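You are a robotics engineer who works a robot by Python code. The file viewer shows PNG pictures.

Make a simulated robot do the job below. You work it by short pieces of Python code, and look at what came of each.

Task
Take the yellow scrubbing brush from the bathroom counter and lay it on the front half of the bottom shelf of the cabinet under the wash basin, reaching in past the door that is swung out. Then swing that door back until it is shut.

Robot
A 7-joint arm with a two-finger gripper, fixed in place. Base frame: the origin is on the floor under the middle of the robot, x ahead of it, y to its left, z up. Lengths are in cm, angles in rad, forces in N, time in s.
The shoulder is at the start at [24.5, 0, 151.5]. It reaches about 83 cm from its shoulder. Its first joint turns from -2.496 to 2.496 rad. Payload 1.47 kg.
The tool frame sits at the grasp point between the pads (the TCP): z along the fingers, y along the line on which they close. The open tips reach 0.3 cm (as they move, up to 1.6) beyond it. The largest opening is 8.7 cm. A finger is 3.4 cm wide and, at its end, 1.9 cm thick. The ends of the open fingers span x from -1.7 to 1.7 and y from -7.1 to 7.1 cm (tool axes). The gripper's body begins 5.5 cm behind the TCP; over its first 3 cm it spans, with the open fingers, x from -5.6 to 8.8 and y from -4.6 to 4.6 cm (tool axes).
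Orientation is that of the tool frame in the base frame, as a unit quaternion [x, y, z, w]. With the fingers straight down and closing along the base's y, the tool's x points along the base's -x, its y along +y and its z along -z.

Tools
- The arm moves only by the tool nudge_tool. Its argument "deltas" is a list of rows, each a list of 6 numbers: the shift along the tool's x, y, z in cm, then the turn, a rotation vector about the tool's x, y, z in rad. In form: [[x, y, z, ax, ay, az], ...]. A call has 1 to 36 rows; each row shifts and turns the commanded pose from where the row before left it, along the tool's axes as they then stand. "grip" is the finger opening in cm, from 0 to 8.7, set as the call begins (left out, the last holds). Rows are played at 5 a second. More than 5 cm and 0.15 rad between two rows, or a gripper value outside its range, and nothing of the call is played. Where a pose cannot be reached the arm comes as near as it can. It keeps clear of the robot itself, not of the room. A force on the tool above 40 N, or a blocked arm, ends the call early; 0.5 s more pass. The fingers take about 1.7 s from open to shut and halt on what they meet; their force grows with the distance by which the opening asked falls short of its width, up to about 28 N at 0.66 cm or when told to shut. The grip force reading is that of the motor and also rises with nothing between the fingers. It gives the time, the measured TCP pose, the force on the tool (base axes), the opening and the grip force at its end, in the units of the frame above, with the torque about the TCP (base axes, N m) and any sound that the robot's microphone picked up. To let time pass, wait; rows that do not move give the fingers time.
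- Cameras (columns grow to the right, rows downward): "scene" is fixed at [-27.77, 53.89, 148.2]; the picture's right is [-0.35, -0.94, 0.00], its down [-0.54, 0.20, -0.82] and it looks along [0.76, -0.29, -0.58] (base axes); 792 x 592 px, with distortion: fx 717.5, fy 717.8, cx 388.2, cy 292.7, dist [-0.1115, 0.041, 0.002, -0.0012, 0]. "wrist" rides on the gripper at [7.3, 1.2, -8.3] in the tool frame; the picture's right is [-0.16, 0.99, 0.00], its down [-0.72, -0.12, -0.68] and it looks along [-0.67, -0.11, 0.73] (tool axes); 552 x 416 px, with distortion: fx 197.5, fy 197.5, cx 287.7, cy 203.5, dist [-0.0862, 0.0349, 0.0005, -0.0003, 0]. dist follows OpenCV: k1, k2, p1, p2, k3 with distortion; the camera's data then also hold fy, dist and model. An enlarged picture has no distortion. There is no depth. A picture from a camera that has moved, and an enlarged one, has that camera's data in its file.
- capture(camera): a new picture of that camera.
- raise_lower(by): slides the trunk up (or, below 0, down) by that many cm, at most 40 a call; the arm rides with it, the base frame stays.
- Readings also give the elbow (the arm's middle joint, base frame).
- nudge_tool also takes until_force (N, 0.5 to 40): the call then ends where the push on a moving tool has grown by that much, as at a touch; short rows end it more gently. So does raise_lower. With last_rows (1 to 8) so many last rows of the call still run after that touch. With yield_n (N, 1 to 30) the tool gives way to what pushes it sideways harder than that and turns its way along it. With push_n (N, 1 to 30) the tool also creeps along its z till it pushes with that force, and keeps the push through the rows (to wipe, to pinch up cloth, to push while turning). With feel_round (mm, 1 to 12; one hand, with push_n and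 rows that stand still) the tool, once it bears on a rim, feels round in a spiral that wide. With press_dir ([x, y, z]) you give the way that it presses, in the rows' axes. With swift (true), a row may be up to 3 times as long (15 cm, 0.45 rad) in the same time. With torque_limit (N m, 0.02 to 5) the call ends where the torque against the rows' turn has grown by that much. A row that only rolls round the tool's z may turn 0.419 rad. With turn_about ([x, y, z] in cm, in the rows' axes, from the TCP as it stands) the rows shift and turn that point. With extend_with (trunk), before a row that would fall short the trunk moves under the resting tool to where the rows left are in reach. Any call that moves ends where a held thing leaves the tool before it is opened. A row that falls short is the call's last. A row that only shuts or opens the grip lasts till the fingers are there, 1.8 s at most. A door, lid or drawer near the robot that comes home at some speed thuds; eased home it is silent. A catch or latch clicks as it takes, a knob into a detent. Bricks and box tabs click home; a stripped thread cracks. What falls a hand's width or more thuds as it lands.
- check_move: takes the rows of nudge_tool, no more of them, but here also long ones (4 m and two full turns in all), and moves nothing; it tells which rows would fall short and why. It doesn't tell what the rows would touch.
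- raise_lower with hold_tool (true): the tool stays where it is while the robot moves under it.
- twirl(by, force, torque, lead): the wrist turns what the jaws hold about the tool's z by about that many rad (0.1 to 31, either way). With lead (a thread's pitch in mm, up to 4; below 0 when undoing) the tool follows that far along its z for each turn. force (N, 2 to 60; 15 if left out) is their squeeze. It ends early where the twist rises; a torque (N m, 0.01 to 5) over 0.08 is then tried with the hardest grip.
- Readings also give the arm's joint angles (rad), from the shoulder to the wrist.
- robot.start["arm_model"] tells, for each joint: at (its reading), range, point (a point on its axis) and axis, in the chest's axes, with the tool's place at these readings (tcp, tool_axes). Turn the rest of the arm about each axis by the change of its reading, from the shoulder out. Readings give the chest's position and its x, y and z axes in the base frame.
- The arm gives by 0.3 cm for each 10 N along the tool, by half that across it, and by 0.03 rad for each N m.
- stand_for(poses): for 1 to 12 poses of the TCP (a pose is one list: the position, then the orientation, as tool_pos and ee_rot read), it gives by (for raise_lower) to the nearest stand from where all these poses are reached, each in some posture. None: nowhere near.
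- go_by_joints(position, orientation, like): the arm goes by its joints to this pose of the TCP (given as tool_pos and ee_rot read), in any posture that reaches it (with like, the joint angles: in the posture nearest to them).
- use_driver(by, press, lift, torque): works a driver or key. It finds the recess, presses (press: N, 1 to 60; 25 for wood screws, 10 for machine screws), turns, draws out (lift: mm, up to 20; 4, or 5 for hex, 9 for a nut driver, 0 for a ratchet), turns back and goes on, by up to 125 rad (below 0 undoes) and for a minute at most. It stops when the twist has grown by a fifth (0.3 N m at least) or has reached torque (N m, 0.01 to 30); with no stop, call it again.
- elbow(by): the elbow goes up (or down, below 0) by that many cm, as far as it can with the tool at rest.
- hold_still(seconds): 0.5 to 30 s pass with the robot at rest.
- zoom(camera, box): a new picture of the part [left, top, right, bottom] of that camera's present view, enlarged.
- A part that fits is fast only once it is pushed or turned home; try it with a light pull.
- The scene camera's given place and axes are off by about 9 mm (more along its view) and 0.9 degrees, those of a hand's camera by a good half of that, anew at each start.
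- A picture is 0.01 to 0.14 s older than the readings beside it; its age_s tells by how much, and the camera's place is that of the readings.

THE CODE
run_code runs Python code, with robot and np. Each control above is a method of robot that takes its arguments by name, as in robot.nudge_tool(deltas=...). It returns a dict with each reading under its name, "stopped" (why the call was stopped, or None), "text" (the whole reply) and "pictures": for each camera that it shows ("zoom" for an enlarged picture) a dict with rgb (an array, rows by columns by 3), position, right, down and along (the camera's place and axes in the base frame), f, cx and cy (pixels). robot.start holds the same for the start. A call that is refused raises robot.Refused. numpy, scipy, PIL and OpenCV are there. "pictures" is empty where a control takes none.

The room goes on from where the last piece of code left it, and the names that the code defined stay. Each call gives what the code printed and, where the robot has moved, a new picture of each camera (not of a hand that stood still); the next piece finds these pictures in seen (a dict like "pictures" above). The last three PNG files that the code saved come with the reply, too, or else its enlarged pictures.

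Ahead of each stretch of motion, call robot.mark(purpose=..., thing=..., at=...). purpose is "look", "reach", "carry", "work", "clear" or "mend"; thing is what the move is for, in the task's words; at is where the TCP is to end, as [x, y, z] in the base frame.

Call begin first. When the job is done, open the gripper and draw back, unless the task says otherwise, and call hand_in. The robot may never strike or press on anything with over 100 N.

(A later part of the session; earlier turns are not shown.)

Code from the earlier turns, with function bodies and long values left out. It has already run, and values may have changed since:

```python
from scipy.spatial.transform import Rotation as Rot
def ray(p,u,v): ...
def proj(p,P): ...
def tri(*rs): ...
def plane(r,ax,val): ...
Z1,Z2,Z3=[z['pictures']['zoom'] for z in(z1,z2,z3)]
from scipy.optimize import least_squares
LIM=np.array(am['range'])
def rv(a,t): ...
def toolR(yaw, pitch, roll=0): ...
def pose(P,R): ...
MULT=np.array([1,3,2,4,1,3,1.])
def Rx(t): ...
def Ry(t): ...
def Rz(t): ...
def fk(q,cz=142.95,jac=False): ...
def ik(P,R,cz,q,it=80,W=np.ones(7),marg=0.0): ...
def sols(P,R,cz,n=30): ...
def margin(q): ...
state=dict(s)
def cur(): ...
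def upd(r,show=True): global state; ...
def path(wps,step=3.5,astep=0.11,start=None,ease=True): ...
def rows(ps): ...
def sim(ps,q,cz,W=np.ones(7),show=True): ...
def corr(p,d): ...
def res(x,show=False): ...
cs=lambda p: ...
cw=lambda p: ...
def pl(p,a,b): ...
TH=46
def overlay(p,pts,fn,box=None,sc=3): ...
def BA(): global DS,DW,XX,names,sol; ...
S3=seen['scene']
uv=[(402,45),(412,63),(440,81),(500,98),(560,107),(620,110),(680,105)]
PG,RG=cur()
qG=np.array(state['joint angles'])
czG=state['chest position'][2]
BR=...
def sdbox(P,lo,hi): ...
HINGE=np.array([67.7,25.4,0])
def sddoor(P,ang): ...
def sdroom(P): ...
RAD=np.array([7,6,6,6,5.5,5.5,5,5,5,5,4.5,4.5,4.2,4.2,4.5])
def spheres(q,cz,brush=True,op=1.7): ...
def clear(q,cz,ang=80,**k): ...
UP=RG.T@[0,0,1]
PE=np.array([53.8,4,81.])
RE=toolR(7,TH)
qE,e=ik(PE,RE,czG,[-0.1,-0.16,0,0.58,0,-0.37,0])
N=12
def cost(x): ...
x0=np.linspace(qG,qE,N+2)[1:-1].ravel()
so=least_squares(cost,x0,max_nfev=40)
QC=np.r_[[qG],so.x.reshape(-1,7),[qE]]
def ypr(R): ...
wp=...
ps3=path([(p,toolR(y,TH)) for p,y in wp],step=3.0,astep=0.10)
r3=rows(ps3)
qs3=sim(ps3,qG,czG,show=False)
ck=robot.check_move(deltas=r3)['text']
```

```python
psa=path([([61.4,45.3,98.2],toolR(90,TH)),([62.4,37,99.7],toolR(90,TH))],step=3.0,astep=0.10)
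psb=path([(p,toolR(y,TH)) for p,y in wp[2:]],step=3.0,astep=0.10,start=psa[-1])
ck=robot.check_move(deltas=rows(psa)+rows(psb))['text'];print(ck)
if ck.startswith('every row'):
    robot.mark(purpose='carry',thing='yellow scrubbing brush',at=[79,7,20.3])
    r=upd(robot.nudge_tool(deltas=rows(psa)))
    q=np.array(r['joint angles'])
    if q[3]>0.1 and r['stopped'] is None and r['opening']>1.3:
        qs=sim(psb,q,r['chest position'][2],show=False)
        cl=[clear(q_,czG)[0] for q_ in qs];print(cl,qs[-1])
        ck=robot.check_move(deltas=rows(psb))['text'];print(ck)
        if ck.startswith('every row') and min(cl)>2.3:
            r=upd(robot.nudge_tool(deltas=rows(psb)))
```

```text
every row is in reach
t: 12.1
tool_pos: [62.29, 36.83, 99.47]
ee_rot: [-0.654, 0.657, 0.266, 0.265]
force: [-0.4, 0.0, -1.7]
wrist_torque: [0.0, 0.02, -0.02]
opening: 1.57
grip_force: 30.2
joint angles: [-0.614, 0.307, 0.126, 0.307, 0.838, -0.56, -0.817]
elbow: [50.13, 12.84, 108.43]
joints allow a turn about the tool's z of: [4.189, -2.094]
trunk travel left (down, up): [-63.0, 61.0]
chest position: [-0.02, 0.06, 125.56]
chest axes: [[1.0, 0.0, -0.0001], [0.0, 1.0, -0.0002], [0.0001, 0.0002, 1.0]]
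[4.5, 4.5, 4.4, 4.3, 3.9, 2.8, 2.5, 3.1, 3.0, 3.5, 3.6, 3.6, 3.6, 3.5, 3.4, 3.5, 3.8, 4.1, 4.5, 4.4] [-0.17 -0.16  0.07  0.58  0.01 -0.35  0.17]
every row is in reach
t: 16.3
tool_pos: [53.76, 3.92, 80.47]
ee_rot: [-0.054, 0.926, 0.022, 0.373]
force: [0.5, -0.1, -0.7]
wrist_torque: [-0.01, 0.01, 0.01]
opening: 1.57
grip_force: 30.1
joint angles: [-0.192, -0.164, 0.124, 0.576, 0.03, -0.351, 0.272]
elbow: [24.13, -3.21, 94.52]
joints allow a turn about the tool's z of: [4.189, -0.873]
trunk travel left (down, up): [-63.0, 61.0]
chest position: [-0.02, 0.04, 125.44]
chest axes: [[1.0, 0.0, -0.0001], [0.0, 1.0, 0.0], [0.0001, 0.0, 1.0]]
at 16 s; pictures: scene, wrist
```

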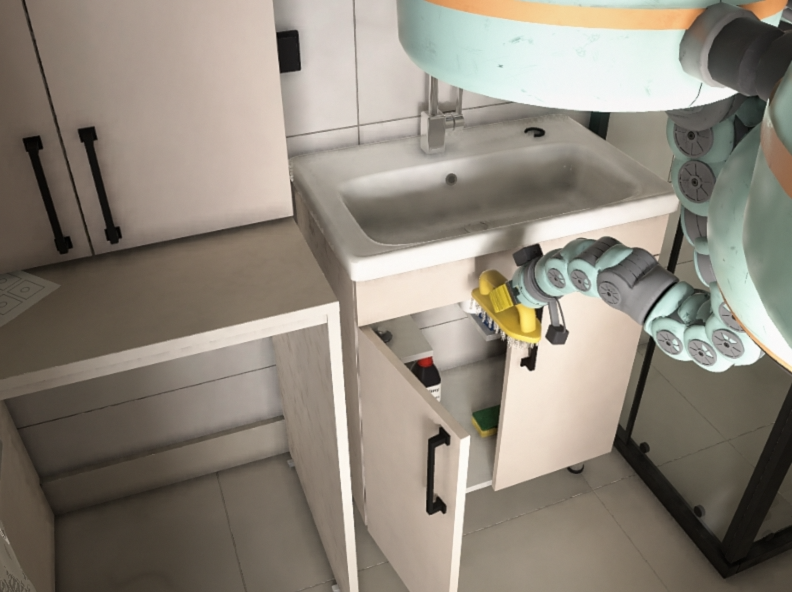

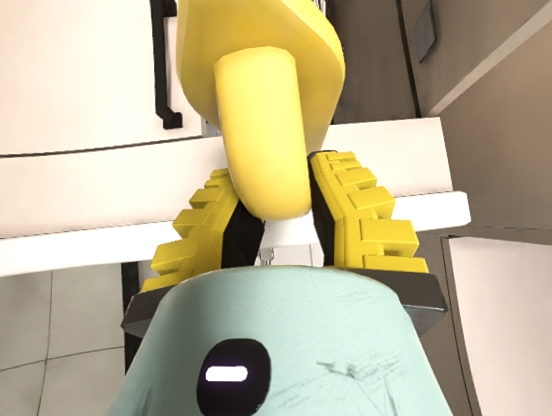

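```python
S4=seen['scene'];W4=seen['wrist'];st4=dict(state)
w4a=robot.zoom(camera='wrist',box=[340,0,552,160])['pictures']['zoom']
q=np.array(state['joint angles'])
cl=[clear(q,cz) for cz in np.arange(125,64,-5)];print(cl)
if min(c[0] for c in cl)>3:
    robot.mark(purpose='carry',thing='yellow scrubbing brush',at=[79,7,20.3])
    r=upd(robot.raise_lower(by=-40))
```

```text
[(4.4, 1, 27), (4.8, 2, 23), (5.9, 2, 23), (7.4, 6, 21), (7.3, 6, 23), (7.3, 6, 23), (7.5, 6, 23), (9.0, 6, 27), (10.0, 3, 23), (10.0, 3, 23), (10.0, 3, 23), (10.0, 3, 23), (10.0, 3, 23)]
t: 21.6
tool_pos: [53.75, 4.01, 40.67]
ee_rot: [-0.054, 0.926, 0.022, 0.373]
force: [0.2, 0.2, -1.8]
wrist_torque: [-0.01, 0.03, 0.02]
opening: 1.57
grip_force: 29.6
joint angles: [-0.195, -0.164, 0.129, 0.576, 0.033, -0.351, 0.286]
elbow: [24.06, -3.4, 54.42]
trunk travel left (down, up): [-23.0, 101.0]
chest position: [-0.04, 0.02, 85.5]
chest axes: [[1.0, 0.0, 0.0], [0.0, 1.0, 0.0], [0.0, 0.0, 1.0]]
at 22 s; pictures: scene, wrist, 064_zoom.png
```

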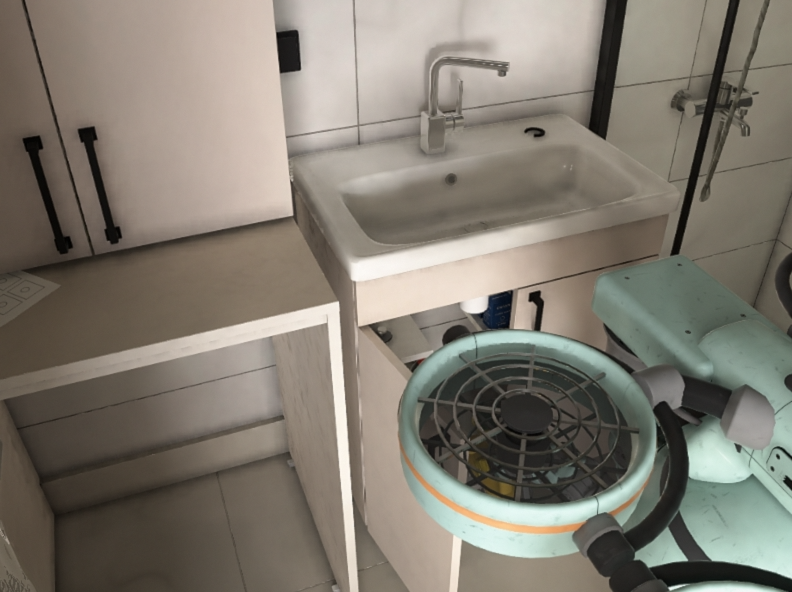

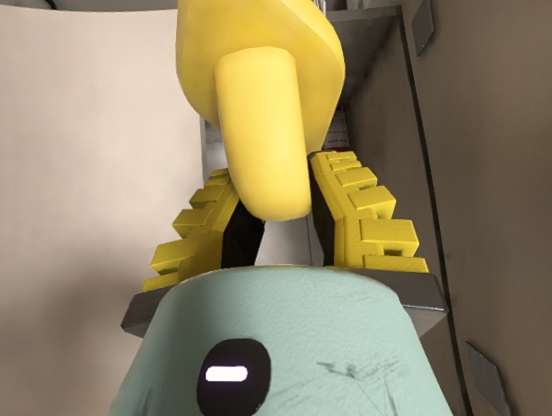

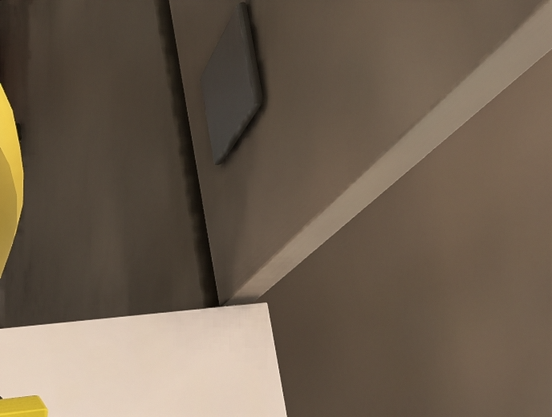

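```python
S5=seen['scene'];W5=seen['wrist']
uv2=[(412,495),(440,528),(480,549),(530,558),(570,554)]
for z in (125,130,132,135,140):
    out=[]
    for U,S,zz in((uv,S3,z),(uv2,S5,z-40)):
        Q=np.array([plane(ray(cs(S),u,v),2,zz) for u,v in U])[:,:2]
        A=np.c_[2*Q,np.ones(len(Q))];c=np.linalg.lstsq(A,(Q**2).sum(1),rcond=None)[0]
        out+=[c[:2],np.sqrt(c[2]+c[0]**2+c[1]**2).round(1)]
    print(z,*out)
pts=[[69.5,y,12.8] for y in np.arange(-6.7,23.3,2.99)]+[[67.5,-6.7,z] for z in range(11,60,4)]+[[69.5,23.2,z] for z in range(13,60,4)]+[[67.5,y,11.05] for y in range(-39,-6,4)]
overlay(cw(W5),pts,'o.png',sc=2)
P,R=cur()
dz=P[2]-24.0
ps4=path([([79,7,P[2]],toolR(7,TH))],step=2.5);r4=rows(ps4)
qs=sim(ps4,state['joint angles'],85.5)
print([clear(q,85.5-dz) for q in qs]);print(robot.check_move(deltas=r4)['text'])
```

```text
125 [38.93  8.06] 18.6 [19.18 21.69] 13.5
130 [24.45 18.11] 14.6 [15.42 24.3 ] 12.4
132 [18.66 22.13] 13.0 [13.92 25.35] 12.0
135 [ 9.97 28.16] 10.6 [11.66 26.92] 11.4
140 [-4.51 38.21] 6.6 [ 7.91 29.53] 10.3
[53.75  4.01 40.67] [-0.2  -0.16  0.13  0.58  0.02 -0.35  0.29] 0.0
[54.9   4.15 40.67] [-0.21 -0.15  0.13  0.57  0.03 -0.36  0.29] 0.0
[57.19  4.42 40.67] [-0.22 -0.12  0.13  0.55  0.05 -0.36  0.28] 0.0
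[59.49  4.69 40.67] [-0.23 -0.08  0.13  0.52  0.07 -0.36  0.27] 0.0
[61.78  4.96 40.67] [-0.24 -0.05  0.13  0.5   0.09 -0.36  0.26] 0.0
[64.08  5.23 40.67] [-0.25 -0.02  0.13  0.47  0.1  -0.35  0.24] 0.0
[66.38  5.5  40.67] [-0.27  0.01  0.13  0.44  0.11 -0.34  0.23] 0.0
[68.67  5.78 40.67] [-0.28  0.05  0.14  0.4   0.13 -0.33  0.21] 0.0
[70.97  6.05 40.67] [-0.3   0.08  0.14  0.37  0.14 -0.32  0.18] 0.0
[73.26  6.32 40.67] [-0.32  0.12  0.14  0.32  0.15 -0.3   0.15] 0.0
[75.56  6.59 40.67] [-0.33  0.16  0.14  0.27  0.16 -0.27  0.11] 0.0
[77.85  6.86 40.67] [-0.34  0.21  0.13  0.21  0.18 -0.24  0.06] 0.0
[79.    7.   40.67] [-0.34  0.23  0.13  0.17  0.18 -0.22  0.02] 0.0
[(10.1, 3, 23), (9.7, 3, 23), (9.4, 3, 23), (9.5, 3, 23), (9.6, 3, 19), (8.5, 3, 19), (7.9, 3, 19), (7.7, 3, 19), (7.7, 3, 15), (7.7, 3, 15), (7.8, 3, 14), (5.9, 8, 21), (4.8, 8, 21)]
every row is in reach
at 22 s; pictures: scene, wrist, o.png
```

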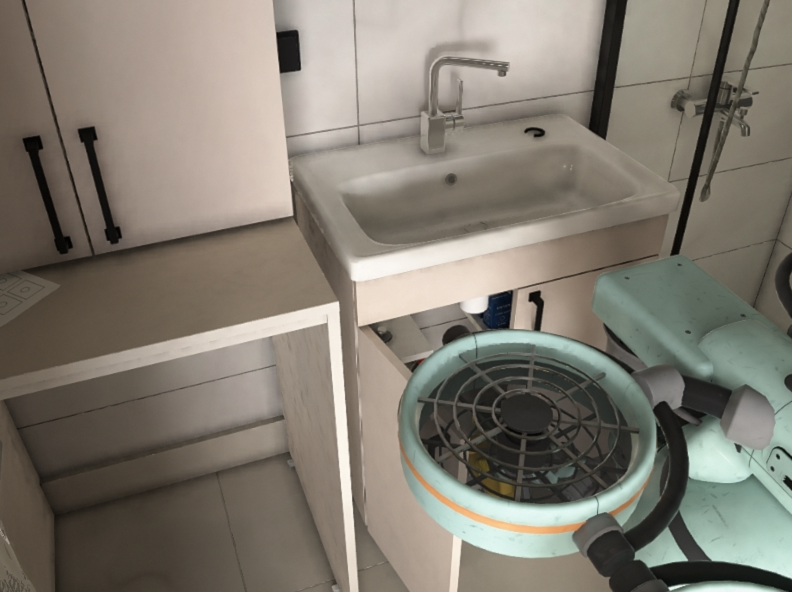

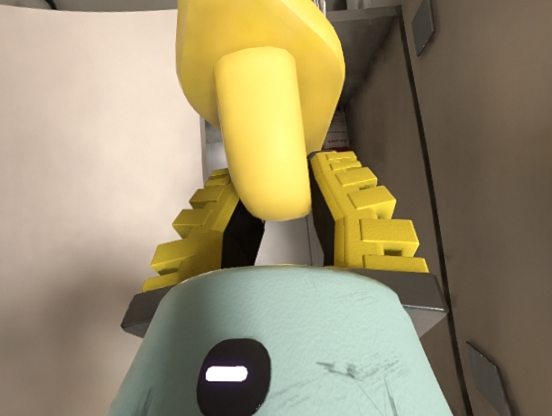

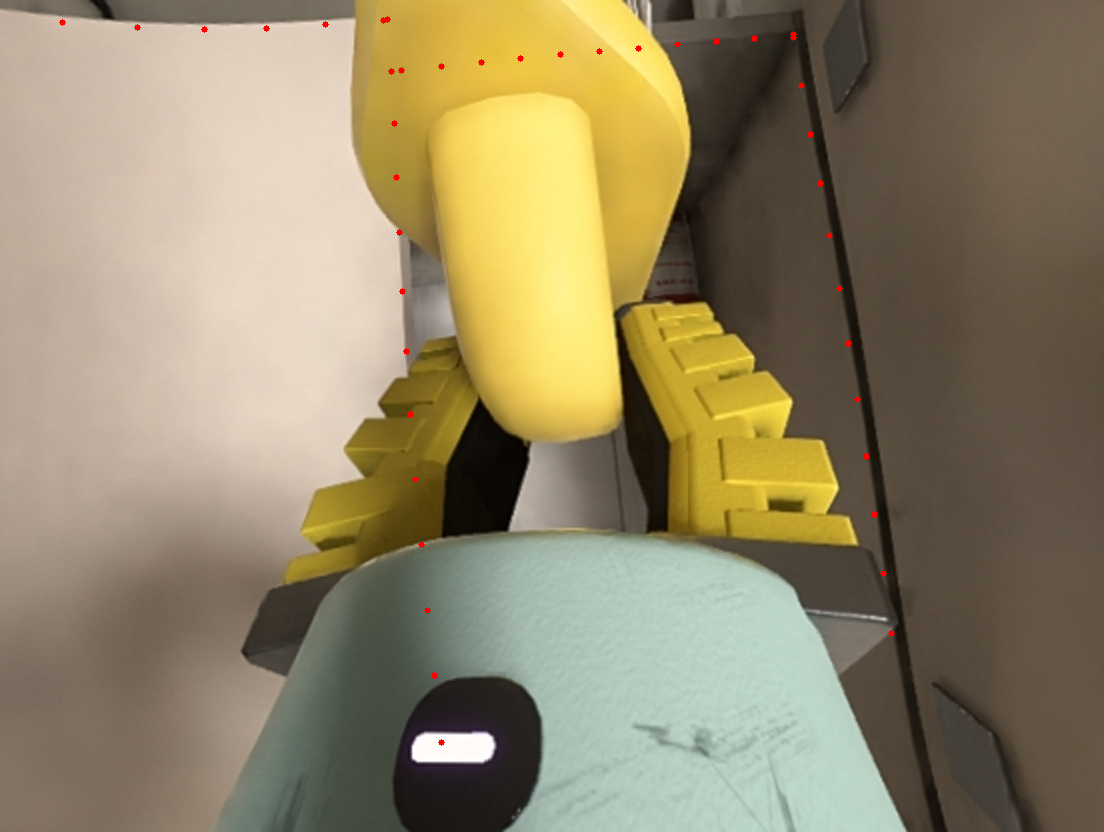

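```python
robot.mark(purpose='carry',thing='yellow scrubbing brush',at=[79,7,20.3])
r=upd(robot.raise_lower(by=-16.5))
W6=robot.capture(camera='wrist')['pictures']['wrist'];st6=dict(r)
if r['stopped'] is None:
    P,R=cur()
    ps4=path([([78.9,7,23.0],toolR(7,TH))],step=2.5);r4=rows(ps4)
    ck=robot.check_move(deltas=r4)['text'];print(ck)
    if ck.startswith('every row'):
        r=upd(robot.nudge_tool(deltas=r4))
overlay(cw(W6),pts,'o.png',sc=2)
```

```text
t: 24.2
tool_pos: [53.82, 4.02, 24.3]
ee_rot: [-0.054, 0.926, 0.022, 0.373]
force: [-0.4, 0.5, -0.8]
wrist_torque: [0.02, 0.02, 0.0]
opening: 1.57
grip_force: 29.8
joint angles: [-0.197, -0.164, 0.129, 0.576, 0.031, -0.351, 0.284]
elbow: [24.2, -3.31, 38.11]
trunk travel left (down, up): [-6.5, 117.5]
chest position: [-0.02, 0.0, 69.15]
chest axes: [[1.0, 0.0, 0.0001], [0.0, 1.0, 0.0], [-0.0001, 0.0, 1.0]]
every row is in reach
t: 27.1
tool_pos: [78.93, 7.16, 22.52]
ee_rot: [-0.056, 0.925, 0.023, 0.375]
force: [0.4, -0.4, -1.1]
wrist_torque: [0.04, 0.01, 0.01]
opening: 1.57
grip_force: 30.0
joint angles: [-0.309, 0.255, 0.105, 0.129, 0.162, -0.175, -0.005]
elbow: [49.48, 3.5, 43.39]
joints allow a turn about the tool's z of: [5.76, -2.967]
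trunk travel left (down, up): [-6.5, 117.5]
chest position: [-0.07, -0.01, 69.14]
chest axes: [[1.0, 0.0, -0.0004], [0.0, 1.0, -0.0001], [0.0004, 0.0001, 1.0]]
at 27 s; pictures: scene, wrist, o.png
```

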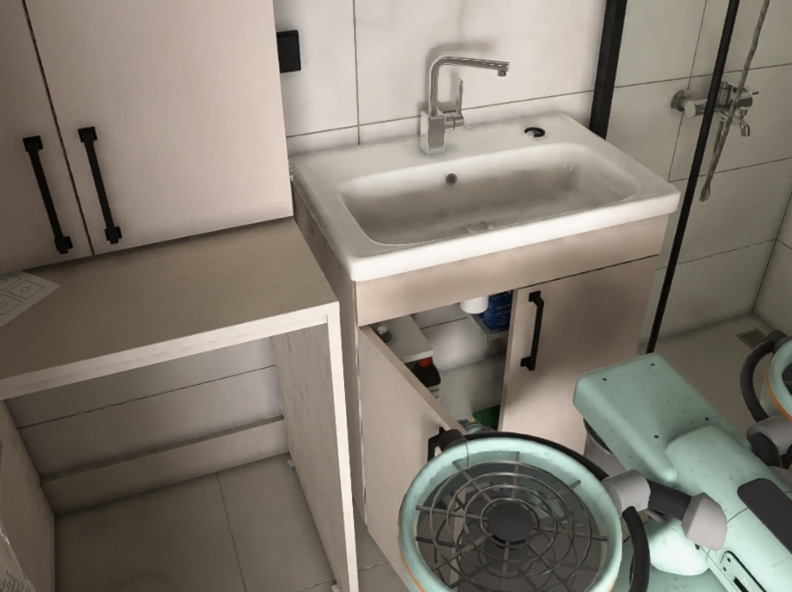

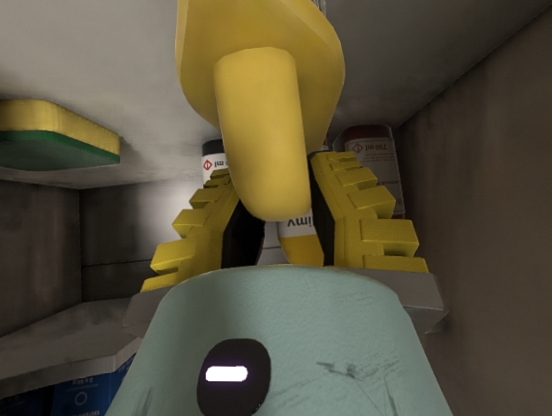

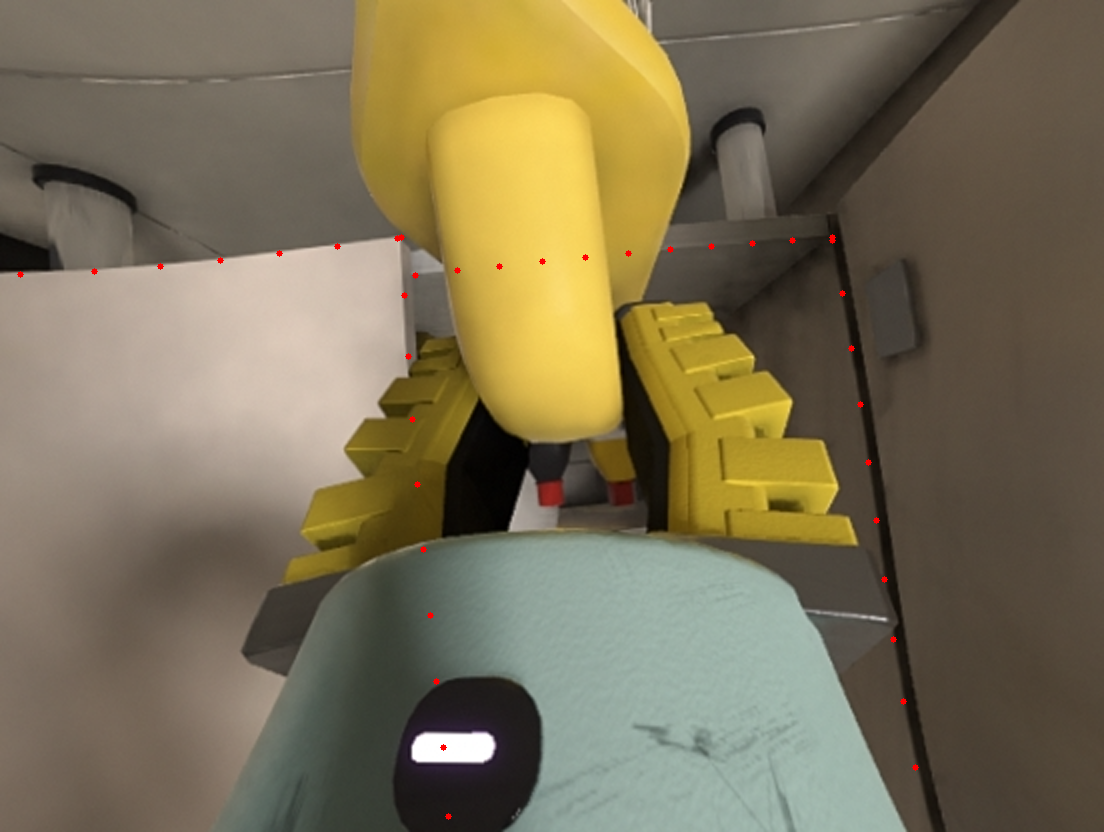

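```python
W7=seen['wrist']
print('back right corner',plane(ray(cw(W7),80,190),2,12.8),'bottle',plane(ray(cw(W7),366,124),2,12.8))
robot.mark(purpose='carry',thing='yellow scrubbing brush',at=[79,7.1,20.2])
r=upd(robot.raise_lower(by=-3.0,until_force=3))
```

```text
back right corner [109.15 -37.82  12.8 ] bottle [91.88 17.5  12.8 ]
t: 29.5
tool_pos: [79.12, 7.08, 20.12]
ee_rot: [-0.058, 0.925, 0.024, 0.375]
force: [-0.2, -0.7, -0.4]
wrist_torque: [-0.02, -0.03, -0.04]
opening: 1.6
grip_force: 30.3
joint angles: [-0.346, 0.253, 0.127, 0.129, 0.204, -0.175, -0.016]
elbow: [49.55, 3.69, 40.29]
trunk travel left (down, up): [-3.9, 120.1]
chest position: [-0.02, 0.05, 66.38]
chest axes: [[1.0, 0.0001, -0.0001], [-0.0001, 1.0, 0.0], [0.0001, 0.0, 1.0]]
stopped: the force on the tool changed by as much as was asked; the commanded pose is now the measured one
at 30 s; pictures: scene, wrist
```

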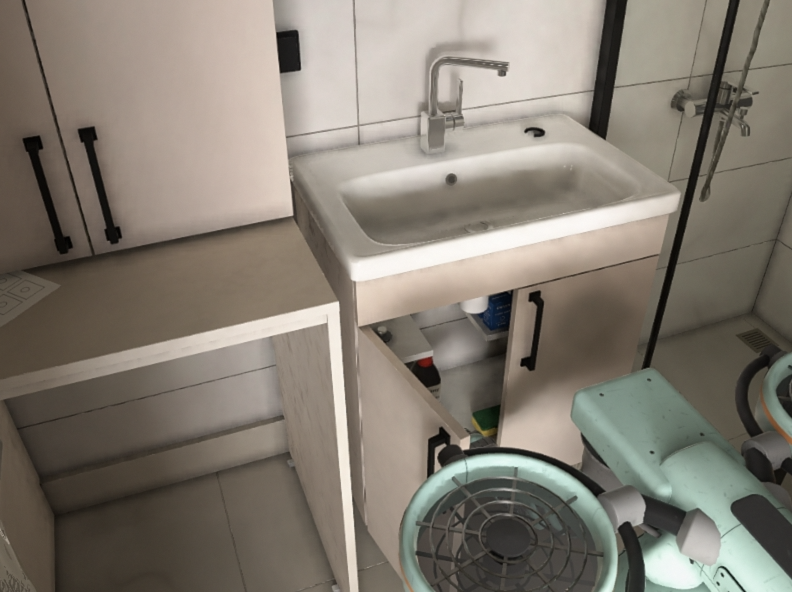

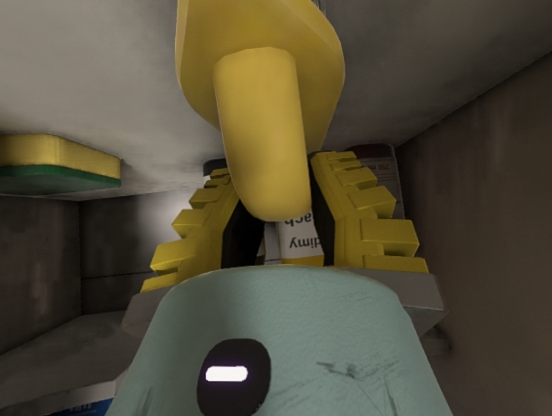

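```python
W8=seen['wrist']
robot.mark(purpose='clear',thing='yellow scrubbing brush',at=[57,5,30])
r=upd(robot.nudge_tool(deltas=[[0]*6],grip=6.0))
print('upper shelf corner',tri(ray(cs(Z2),512,212),ray(cw(W7),116,367)),tri(ray(cs(Z2),512,232),ray(cw(W7),116,354)))
for x in (72,76,80,85,90): print(plane(ray(cw(W7),50,369),0,x),plane(ray(cs(Z2),512,232),0,x))
```

```text
t: 30.5
tool_pos: [79.12, 7.1, 20.14]
ee_rot: [-0.058, 0.925, 0.023, 0.375]
force: [0.4, 0.5, -0.5]
mean force: [0.04, -0.08, -0.07]
wrist_torque: [-0.01, 0.0, 0.02]
opening: 6.07
grip_force: 3.4
joint angles: [-0.346, 0.253, 0.127, 0.131, 0.202, -0.176, -0.014]
elbow: [49.55, 3.69, 40.29]
joints allow a turn about the tool's z of: [5.76, -2.967]
trunk travel left (down, up): [-3.9, 120.1]
chest position: [-0.01, 0.05, 66.37]
chest axes: [[1.0, 0.0, 0.0], [0.0, 1.0, 0.0], [0.0, 0.0, 1.0]]
upper shelf corner (array([ 91.44, -14.77,  38.39]), [0.24287181566222305, 0.24287181566220611]) (array([ 91.08, -14.58,  36.82]), [0.12992817767869685, 0.12992817767868936])
[72.    1.79 25.63] [72.   -3.38 54.71]
[76.   -3.05 28.04] [76.   -5.69 50.98]
[80.   -7.89 30.45] [80.   -8.01 47.25]
[ 85.   -13.94  33.46] [ 85.   -10.91  42.59]
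[ 90.   -19.99  36.48] [ 90.   -13.8   37.93]
at 31 s; pictures: scene, wrist
```

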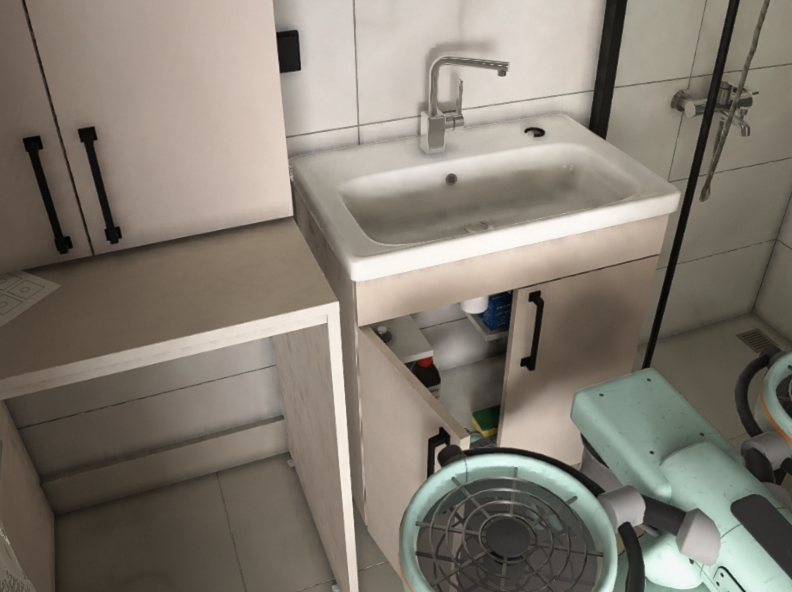

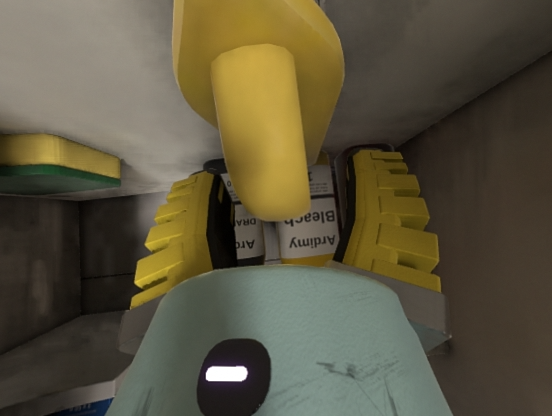

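```python
print('siphon',plane(ray(cs(Z2),470,125),1,-7.3))
def dn(a):
    a=np.radians(a);return np.array([-np.sin(a),-np.cos(a),0]),np.array([-np.cos(a),np.sin(a),0])
RC=21.5;ZC=66.5
def doorpose(a,gap=0.0,z=None):
    d,n=dn(a);f=np.clip(a/80,0,1)
    R=toolR(-a*0.8,36+f*(76-36))
    tips=np.array([[x,y,1.4] for x in(-1.6,1.6) for y in(-1.5,1.5)])@R.T
    off=(-(tips@n)).max()
    return HINGE+d*RC+n*(off+gap)+[0,0,ZC if z is None else z],R
qn=np.array(state['joint angles'])
for up1 in (8,12):
    cz1=66.4+up1;cz2=cz1+40
    P,R=cur();P=P+[0,0,up1]
    pa=path([([57,5,P[2]],R)],start=(P,R));qa=sim(pa,qn,cz1,show=False)
    st_=(pa[-1][0]+[0,0,40],R)
    pb=path([([54,14,75.5],toolR(-20,62)),([48,24,75.5],toolR(-52,74)),doorpose(80,2.0)],start=st_)
    pc=path([doorpose(a) for a in (78,70,60,50,40,30,20,10,0)],start=pb[-1])
    qs=sim(pb+pc[1:],qa[-1],cz2,show=False)
    print('chest',cz2)
    for (p,R_),q in zip(pb+pc[1:],qs):print(p,q,round(float(np.linalg.norm(fk(q,cz2)[0]-p)),2),round(margin(q),2))
```

```text
siphon [85.7  -7.3  52.65]
chest 114.4
[57.    5.   68.14] [-0.29 -0.12  0.15  0.53  0.03 -0.33  0.37] 0.0 0.48
[56.82  5.83 69.16] [-0.32 -0.11  0.11  0.54 -0.06 -0.38  0.4 ] 0.0 0.4
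[56.38  7.51 71.14] [-0.43 -0.1   0.05  0.57 -0.21 -0.46  0.47] 0.01 0.29
[55.86  9.19 72.91] [-0.56 -0.07  0.01  0.59 -0.34 -0.54  0.56] 0.01 0.22
[55.26 10.87 74.33] [-0.66 -0.04  0.    0.6  -0.43 -0.61  0.65] 0.0 0.2
[54.59 12.57 75.24] [-0.75 -0.01 -0.01  0.59 -0.5  -0.66  0.73] 0.0 0.06
[53.88 14.28 75.5 ] [-0.81  0.02 -0.07  0.57 -0.66 -0.68  0.76] 0.0 0.0
[52.99 16.15 75.5 ] [-0.82  0.06 -0.16  0.54 -0.85 -0.68  0.81] 0.0 0.0
[51.93 18.15 75.5 ] [-0.82  0.08 -0.22  0.52 -0.97 -0.68  0.9 ] 0.0 0.0
[50.79 20.12 75.5 ] [-0.81  0.1  -0.28  0.49 -1.05 -0.68  1.03] 0.0 0.0
[49.64 21.9  75.5 ] [-0.78  0.12 -0.34  0.46 -1.11 -0.68  1.16] 0.0 0.0
[48.58 23.35 75.5 ] [-0.75  0.13 -0.38  0.44 -1.15 -0.68  1.29] 0.0 0.0
[47.67 24.33 75.25] [-0.72  0.14 -0.41  0.42 -1.17 -0.68  1.42] 0.0 0.0
[46.87 25.1  72.71] [-0.66  0.13 -0.42  0.39 -1.12 -0.65  1.58] 0.0 0.08
[46.14 25.66 68.64] [-0.57  0.12 -0.42  0.33 -1.05 -0.61  1.77] 0.0 0.22
[45.79 25.83 66.5 ] [-0.52  0.12 -0.41  0.3  -1.   -0.58  1.87] 0.0 0.29
[46.05 24.08 66.5 ] [-0.54  0.1  -0.41  0.33 -1.03 -0.59  1.78] 0.0 0.29
[46.47 21.45 66.5 ] [-0.58  0.07 -0.39  0.37 -1.07 -0.58  1.63] 0.0 0.29
[46.99 19.18 66.5 ] [-0.63  0.05 -0.37  0.4  -1.1  -0.58  1.5 ] 0.0 0.31
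[47.81 16.92 66.5 ] [-0.66  0.03 -0.34  0.42 -1.11 -0.56  1.38] 0.0 0.36
[48.87 14.77 66.5 ] [-0.67  0.01 -0.32  0.44 -1.1  -0.54  1.26] 0.0 0.41
[50.17 12.74 66.5 ] [-0.67 -0.01 -0.29  0.46 -1.07 -0.52  1.15] 0.0 0.49
[51.7  10.85 66.5 ] [-0.64 -0.03 -0.26  0.47 -1.03 -0.49  1.05] 0.0 0.58
[53.43  9.15 66.5 ] [-0.59 -0.04 -0.22  0.47 -0.96 -0.45  0.95] 0.0 0.69
[55.35  7.66 66.5 ] [-0.52 -0.05 -0.18  0.47 -0.87 -0.41  0.86] 0.0 0.69
[57.44  6.37 66.5 ] [-0.44 -0.06 -0.13  0.47 -0.75 -0.37  0.77] 0.0 0.72
[59.66  5.34 66.5 ] [-0.37 -0.05 -0.08  0.45 -0.62 -0.33  0.68] 0.0 0.77
[61.99  4.56 66.5 ] [-0.31 -0.04 -0.02  0.43 -0.48 -0.28  0.61] 0.0 0.85
[64.39  4.06 66.5 ] [-0.29 -0.02  0.05  0.4  -0.33 -0.23  0.54] 0.0 0.97
[65.63  3.9  66.5 ] [-0.29 -0.01  0.08  0.39 -0.25 -0.21  0.51] 0.0 1.04
chest 118.4
[57.    5.   72.14] [-0.29 -0.12  0.15  0.53  0.03 -0.33  0.37] 0.0 0.48
[56.82  5.83 72.61] [-0.33 -0.11  0.11  0.54 -0.07 -0.37  0.4 ] 0.0 0.44
[56.38  7.51 73.51] [-0.43 -0.1   0.03  0.55 -0.24 -0.43  0.47] 0.0 0.38
[55.86  9.19 74.32] [-0.54 -0.07 -0.01  0.56 -0.38 -0.49  0.56] 0.0 0.35
[55.26 10.87 74.97] [-0.64 -0.05 -0.05  0.56 -0.49 -0.54  0.65] 0.0 0.36
[54.59 12.57 75.38] [-0.71 -0.02 -0.07  0.55 -0.57 -0.58  0.74] 0.0 0.29
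[53.88 14.28 75.5 ] [-0.76  0.01 -0.09  0.53 -0.64 -0.61  0.83] 0.0 0.2
[52.99 16.15 75.5 ] [-0.79  0.04 -0.12  0.51 -0.7  -0.64  0.94] 0.0 0.13
[51.93 18.15 75.5 ] [-0.81  0.06 -0.15  0.49 -0.76 -0.65  1.06] 0.0 0.08
[50.79 20.12 75.5 ] [-0.82  0.09 -0.19  0.46 -0.8  -0.66  1.19] 0.0 0.05
[49.64 21.9  75.5 ] [-0.81  0.1  -0.22  0.44 -0.84 -0.67  1.32] 0.0 0.03
[48.58 23.35 75.5 ] [-0.8   0.12 -0.25  0.43 -0.86 -0.67  1.44] 0.0 0.02
[47.67 24.33 75.25] [-0.79  0.13 -0.28  0.41 -0.87 -0.67  1.55] 0.0 0.02
[46.87 25.1  72.71] [-0.73  0.13 -0.3   0.37 -0.85 -0.64  1.7 ] 0.0 0.12
[46.14 25.66 68.64] [-0.63  0.13 -0.31  0.3  -0.8  -0.58  1.89] 0.0 0.3
[45.79 25.83 66.5 ] [-0.59  0.14 -0.3   0.26 -0.77 -0.55  1.99] 0.0 0.4
[46.05 24.08 66.5 ] [-0.6   0.12 -0.29  0.29 -0.79 -0.56  1.91] 0.0 0.37
[46.47 21.45 66.5 ] [-0.64  0.09 -0.27  0.33 -0.82 -0.56  1.78] 0.0 0.36
[46.99 19.18 66.5 ] [-0.69  0.06 -0.25  0.36 -0.84 -0.56  1.66] 0.0 0.36
[47.81 16.92 66.5 ] [-0.72  0.04 -0.22  0.38 -0.85 -0.55  1.55] 0.0 0.39
[48.87 14.77 66.5 ] [-0.73  0.02 -0.19  0.4  -0.84 -0.54  1.45] 0.0 0.44
[50.17 12.74 66.5 ] [-0.73 -0.   -0.15  0.41 -0.82 -0.51  1.36] 0.0 0.5
[51.7  10.85 66.5 ] [-0.71 -0.02 -0.12  0.42 -0.79 -0.49  1.28] 0.0 0.59
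[53.43  9.15 66.5 ] [-0.68 -0.03 -0.08  0.42 -0.74 -0.45  1.21] 0.0 0.69
[55.35  7.66 66.5 ] [-0.64 -0.04 -0.03  0.42 -0.68 -0.41  1.15] 0.0 0.81
[57.44  6.37 66.5 ] [-0.59 -0.04  0.02  0.41 -0.62 -0.36  1.09] 0.0 0.95
[59.66  5.34 66.5 ] [-0.55 -0.04  0.06  0.39 -0.55 -0.31  1.04] 0.0 1.02
[61.99  4.56 66.5 ] [-0.53 -0.03  0.11  0.36 -0.49 -0.25  1.01] 0.0 1.04
[64.39  4.06 66.5 ] [-0.52 -0.01  0.15  0.33 -0.44 -0.19  0.98] 0.0 0.95
[65.63  3.9  66.5 ] [-0.52  0.    0.17  0.3  -0.42 -0.15  0.97] 0.0 0.92
at 31 s; pictures: none, as the robot has not moved
```

```python
robot.mark(purpose='clear',thing='yellow scrubbing brush',at=[57,5,33])
r=upd(robot.raise_lower(by=13),False)
if r['stopped'] is None:
    P,R=cur()
    pa=path([([57,5,P[2]+0.5],toolR(3,48))],step=3.2)
    ck=robot.check_move(deltas=rows(pa))['text'];print(ck)
    if ck.startswith('every row'):
        r=upd(robot.nudge_tool(deltas=rows(pa)))
        w9=robot.zoom(camera='wrist',box=[180,30,440,225])['pictures']['zoom']
else: print(r['text'])
```

```text
every row is in reach
t: 34.8
tool_pos: [57.02, 5.11, 33.47]
ee_rot: [-0.023, 0.932, 0.011, 0.361]
force: [-1.2, 0.8, 0.1]
wrist_torque: [0.0, 0.02, 0.01]
opening: 6.07
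grip_force: 4.1
joint angles: [-0.325, -0.112, 0.129, 0.536, -0.054, -0.372, 0.454]
elbow: [27.87, -2.01, 47.67]
joints allow a turn about the tool's z of: [4.014, -4.363]
trunk travel left (down, up): [-16.9, 107.1]
chest position: [0.09, 0.16, 79.36]
chest axes: [[1.0, 0.0, 0.0001], [0.0, 1.0, -0.0001], [-0.0001, 0.0001, 1.0]]
at 35 s; pictures: scene, wrist, 081_zoom.png
```

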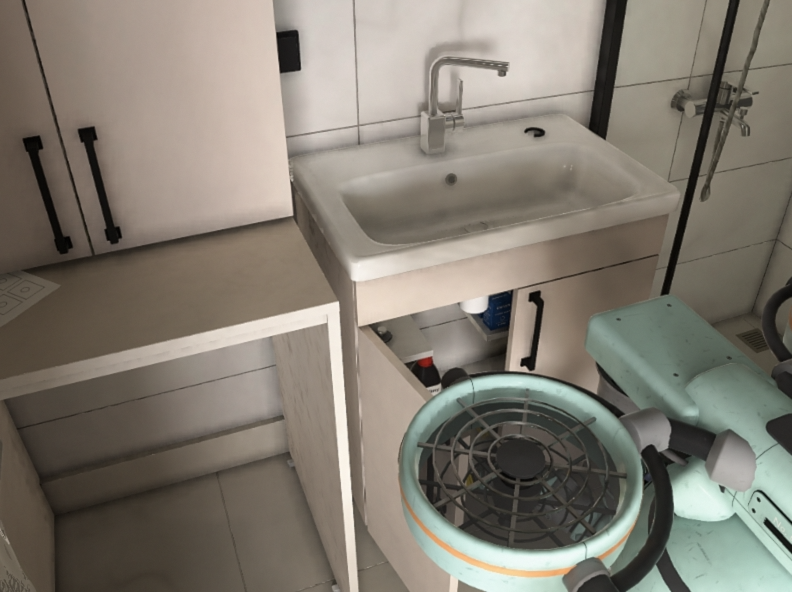

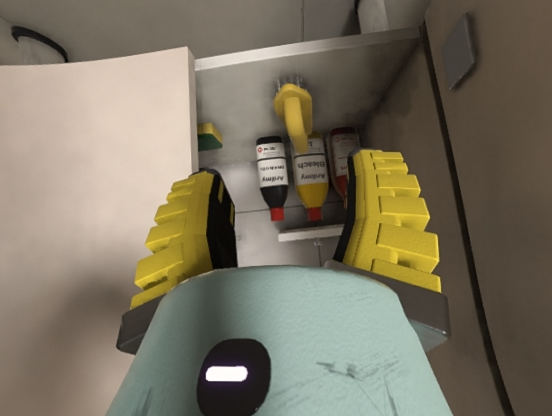

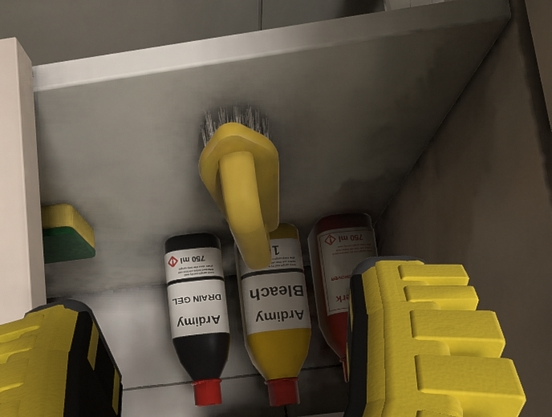

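```python
a_=plane(ray(cw(w9),232,137),2,16.3);b_=plane(ray(cw(w9),277,227),2,16.3)
print('brush near',a_,'far',b_,'shelf edge',plane(ray(cw(w9),232,58),2,12.8))
if a_[0]>70 and b_[0]<89.3:
    robot.mark(purpose='reach',thing='cabinet door',at=[float(x) for x in doorpose(80,2.0)[0].round(1)])
    r=upd(robot.raise_lower(by=40))
    pb=path([([54,14,75.5],toolR(-20,62)),([48,24,75.0],toolR(-52,73)),doorpose(80,2.0)],step=3.0);rb=rows(pb)
    pc=path([doorpose(a) for a in (78,70,60,50,40,30,20,10,0)],start=pb[-1])
    cz2=r['chest position'][2]
    qs=sim(pb,r['joint angles'],cz2,show=False)
    TIP=np.array([[x,y,z] for x in(-1.7,1.7) for y,z in((-1.9,1.6),(1.9,1.6),(-4,-2.5),(4,-2.5),(-5.3,-5),(5.3,-5))])
    for (p,R_),q in zip(pb,qs):
        C,rr,_,_=spheres(q,cz2,brush=False,op=0)
        print(p,q,'room',(sdroom(C)-rr).min().round(1),'door',(sddoor(C,80)-rr).min().round(1),'tips',sddoor(p+TIP@R_.T,80).min().round(1))
    print(robot.check_move(deltas=rb+rows(pc))['text'])
```

```text
brush near [71.74  5.75 16.3 ] far [86.44  9.66 16.3 ] shelf edge [69.34  6.27 12.8 ]
t: 39.8
tool_pos: [56.95, 5.16, 73.5]
ee_rot: [-0.023, 0.932, 0.012, 0.361]
force: [0.9, -0.1, 1.4]
wrist_torque: [0.02, 0.02, 0.02]
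opening: 6.07
grip_force: 3.8
joint angles: [-0.337, -0.112, 0.143, 0.536, -0.045, -0.372, 0.483]
elbow: [28.26, -2.75, 87.86]
trunk travel left (down, up): [-56.9, 67.1]
chest position: [0.04, -0.07, 119.46]
chest axes: [[1.0, 0.0, 0.0], [0.0, 1.0, 0.0], [0.0, 0.0, 1.0]]
[56.95  5.16 73.5 ] [-0.34 -0.11  0.14  0.53 -0.05 -0.37  0.48] room 9.0 door 12.5 tips 12.1
[56.7   6.2  73.84] [-0.39 -0.1   0.1   0.54 -0.14 -0.4   0.52] room 9.0 door 11.3 tips 11.4
[56.12  8.26 74.49] [-0.51 -0.08  0.04  0.55 -0.29 -0.47  0.6 ] room 9.0 door 9.3 tips 10.2
[55.46 10.28 75.03] [-0.62 -0.06 -0.01  0.55 -0.41 -0.52  0.69] room 9.0 door 8.2 tips 8.9
[54.72 12.25 75.38] [-0.7  -0.03 -0.04  0.54 -0.5  -0.57  0.78] room 9.1 door 7.8 tips 7.6
[53.92 14.18 75.5 ] [-0.76  0.   -0.07  0.52 -0.58 -0.6   0.88] room 9.4 door 7.4 tips 5.9
[52.96 16.22 75.48] [-0.8   0.03 -0.1   0.5  -0.65 -0.63  1.  ] room 9.9 door 6.5 tips 4.3
[51.82 18.34 75.43] [-0.82  0.06 -0.13  0.48 -0.71 -0.64  1.12] room 8.2 door 6.1 tips 3.4
[50.61 20.39 75.35] [-0.83  0.09 -0.17  0.45 -0.76 -0.65  1.26] room 6.5 door 6.1 tips 3.3
[49.43 22.2  75.23] [-0.82  0.1  -0.2   0.43 -0.79 -0.66  1.4 ] room 5.3 door 6.0 tips 3.3
[48.38 23.58 75.08] [-0.81  0.12 -0.23  0.41 -0.81 -0.66  1.52] room 4.6 door 6.0 tips 3.5
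[47.52 24.48 74.47] [-0.79  0.12 -0.26  0.39 -0.81 -0.65  1.63] room 4.4 door 5.7 tips 3.5
[46.77 25.21 71.98] [-0.72  0.13 -0.28  0.35 -0.79 -0.62  1.77] room 4.4 door 4.0 tips 1.3
[46.1  25.71 68.39] [-0.64  0.14 -0.28  0.28 -0.75 -0.57  1.94] room 4.5 door 2.3 tips 1.5
[45.79 25.83 66.5 ] [-0.61  0.15 -0.28  0.25 -0.72 -0.53  2.03] room 4.6 door 1.8 tips 1.7
every row is in reach
at 40 s; pictures: scene, wrist
```

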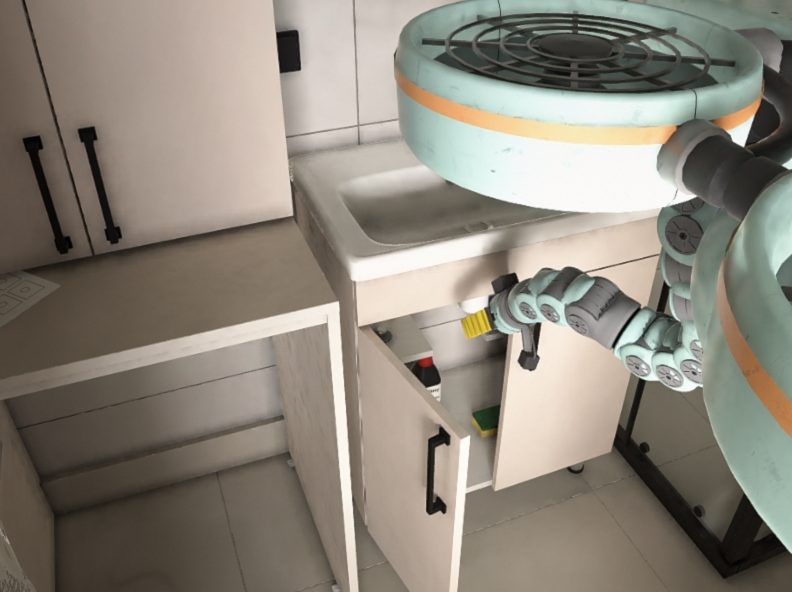

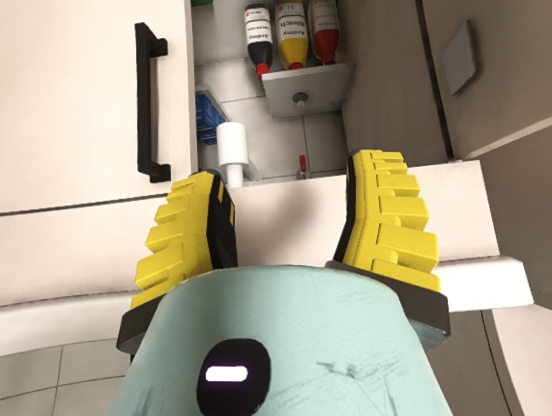

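```python
W10=seen['wrist']
pb=path([([54,14,75.5],toolR(-20,62)),([47.6,24.6,74.6],toolR(-53,73)),doorpose(80,2.0)],step=3.0);rb=rows(pb)
robot.mark(purpose='reach',thing='cabinet door',at=[45.8,25.8,66.5])
r=upd(robot.nudge_tool(deltas=rb,grip=0))
Z10=robot.zoom(camera='scene',box=[290,280,520,452])['pictures']['zoom']
```

```text
t: 43.2
tool_pos: [45.75, 25.67, 66.65]
ee_rot: [0.527, 0.841, -0.067, 0.101]
force: [0.1, -0.3, -0.7]
wrist_torque: [0.0, -0.02, -0.01]
opening: 0.0
grip_force: 17.0
joint angles: [-0.476, 0.138, -0.351, 0.227, -0.853, -0.524, 2.023]
elbow: [33.28, 18.74, 92.32]
joints allow a turn about the tool's z of: [0.873, -5.585]
trunk travel left (down, up): [-56.9, 67.1]
chest position: [0.04, -0.07, 119.43]
chest axes: [[1.0, 0.0, 0.0], [0.0, 1.0, 0.0], [0.0, 0.0, 1.0]]
at 43 s; pictures: scene, wrist, 087_zoom.png
```

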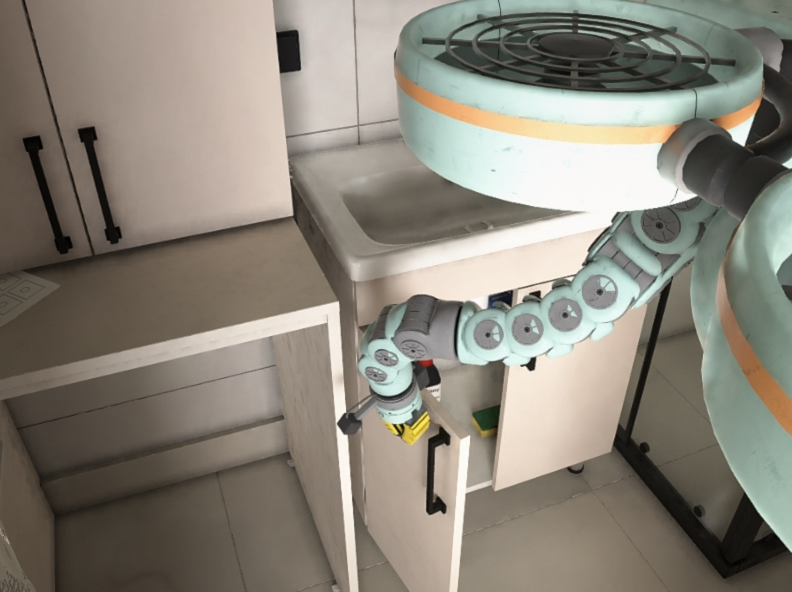

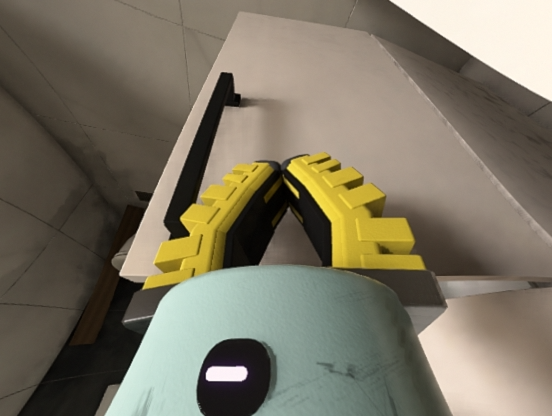

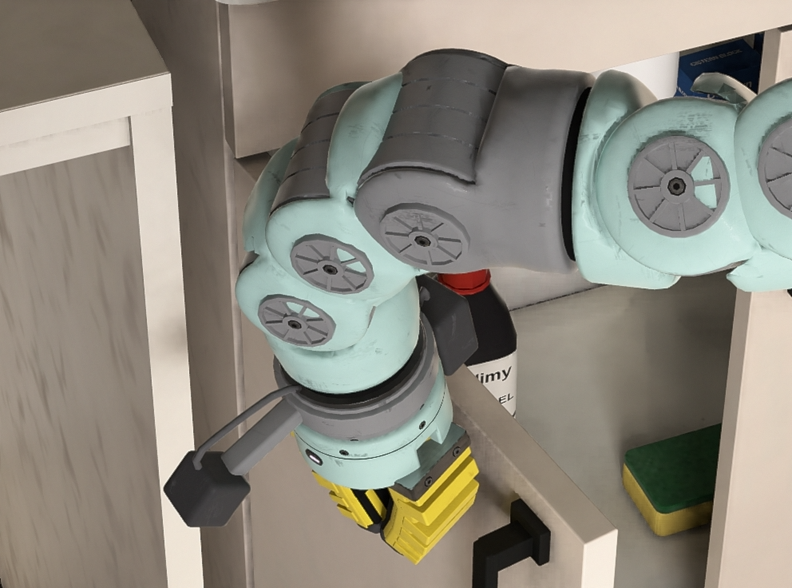

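```python
pc=path([doorpose(a) for a in (78,70,60,50,40,30,20,12,6)],step=1.15,astep=0.07);rc=rows(pc)
qs=sim(pc,state['joint angles'],cz2,show=False)
cl=[]
for q in qs:
    C,rr,_,_=spheres(q,cz2,brush=False,op=0);cl.append((sdroom(C)-rr).min().round(1))
ck=robot.check_move(deltas=rc)['text'];print(len(rc),min(cl),ck)
if ck.startswith('every row') and min(cl)>2:
    robot.mark(purpose='work',thing='cabinet door',at=[65.5,3.9,66.5])
    r=upd(robot.nudge_tool(deltas=rc))
```

```text
27 4.4 every row is in reach
t: 49.0
tool_pos: [63.47, 4.23, 66.34]
ee_rot: [0.038, 0.901, -0.017, 0.431]
force: [0.2, 0.0, 0.1]
wrist_torque: [0.0, -0.01, 0.0]
opening: 0.0
grip_force: 16.8
joint angles: [-0.428, -0.003, 0.079, 0.321, -0.553, -0.185, 0.944]
elbow: [32.81, 0.62, 85.26]
joints allow a turn about the tool's z of: [5.76, -5.585]
trunk travel left (down, up): [-56.9, 67.1]
chest position: [0.04, -0.07, 119.43]
chest axes: [[1.0, 0.0, 0.0], [0.0, 1.0, 0.0], [0.0, 0.0, 1.0]]
heard: click
at 49 s; pictures: scene, wrist
```

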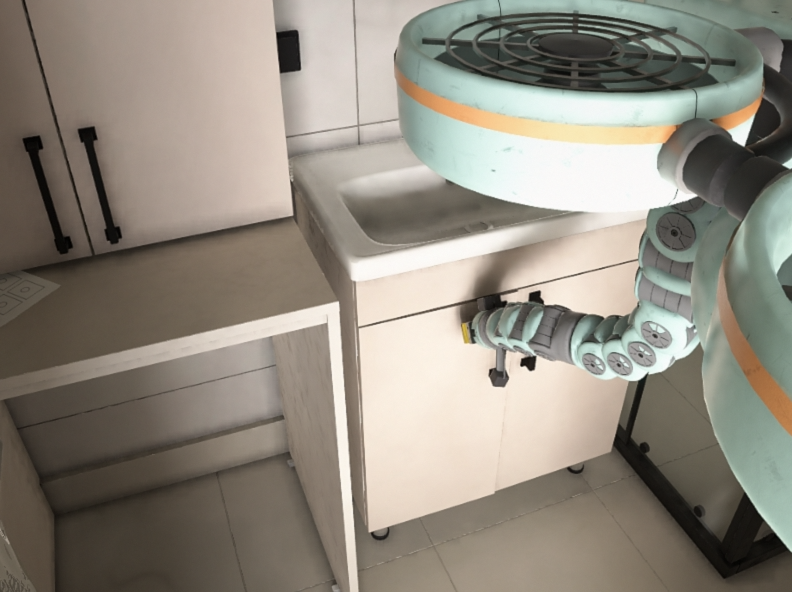

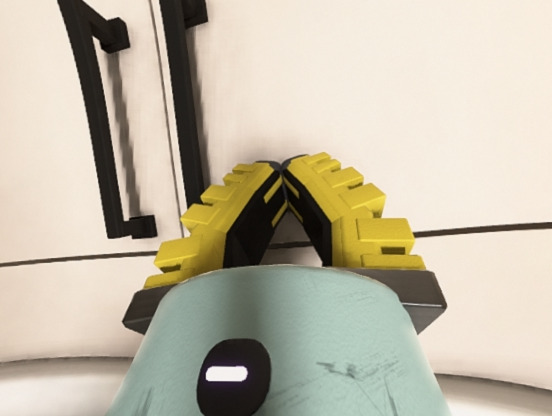

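```python
Z11=robot.zoom(camera='scene',box=[430,440,562,540])['pictures']['zoom']
Z12=robot.zoom(camera='scene',box=[440,250,572,350])['pictures']['zoom']
print(proj(cs(Z11),XX['rd_bl']),proj(cs(Z12),XX['rd_tl']))
```

```text
[387.21 295.26] [465.78 230.66]
at 49 s; pictures: 092_zoom.png, 093_zoom.png
```

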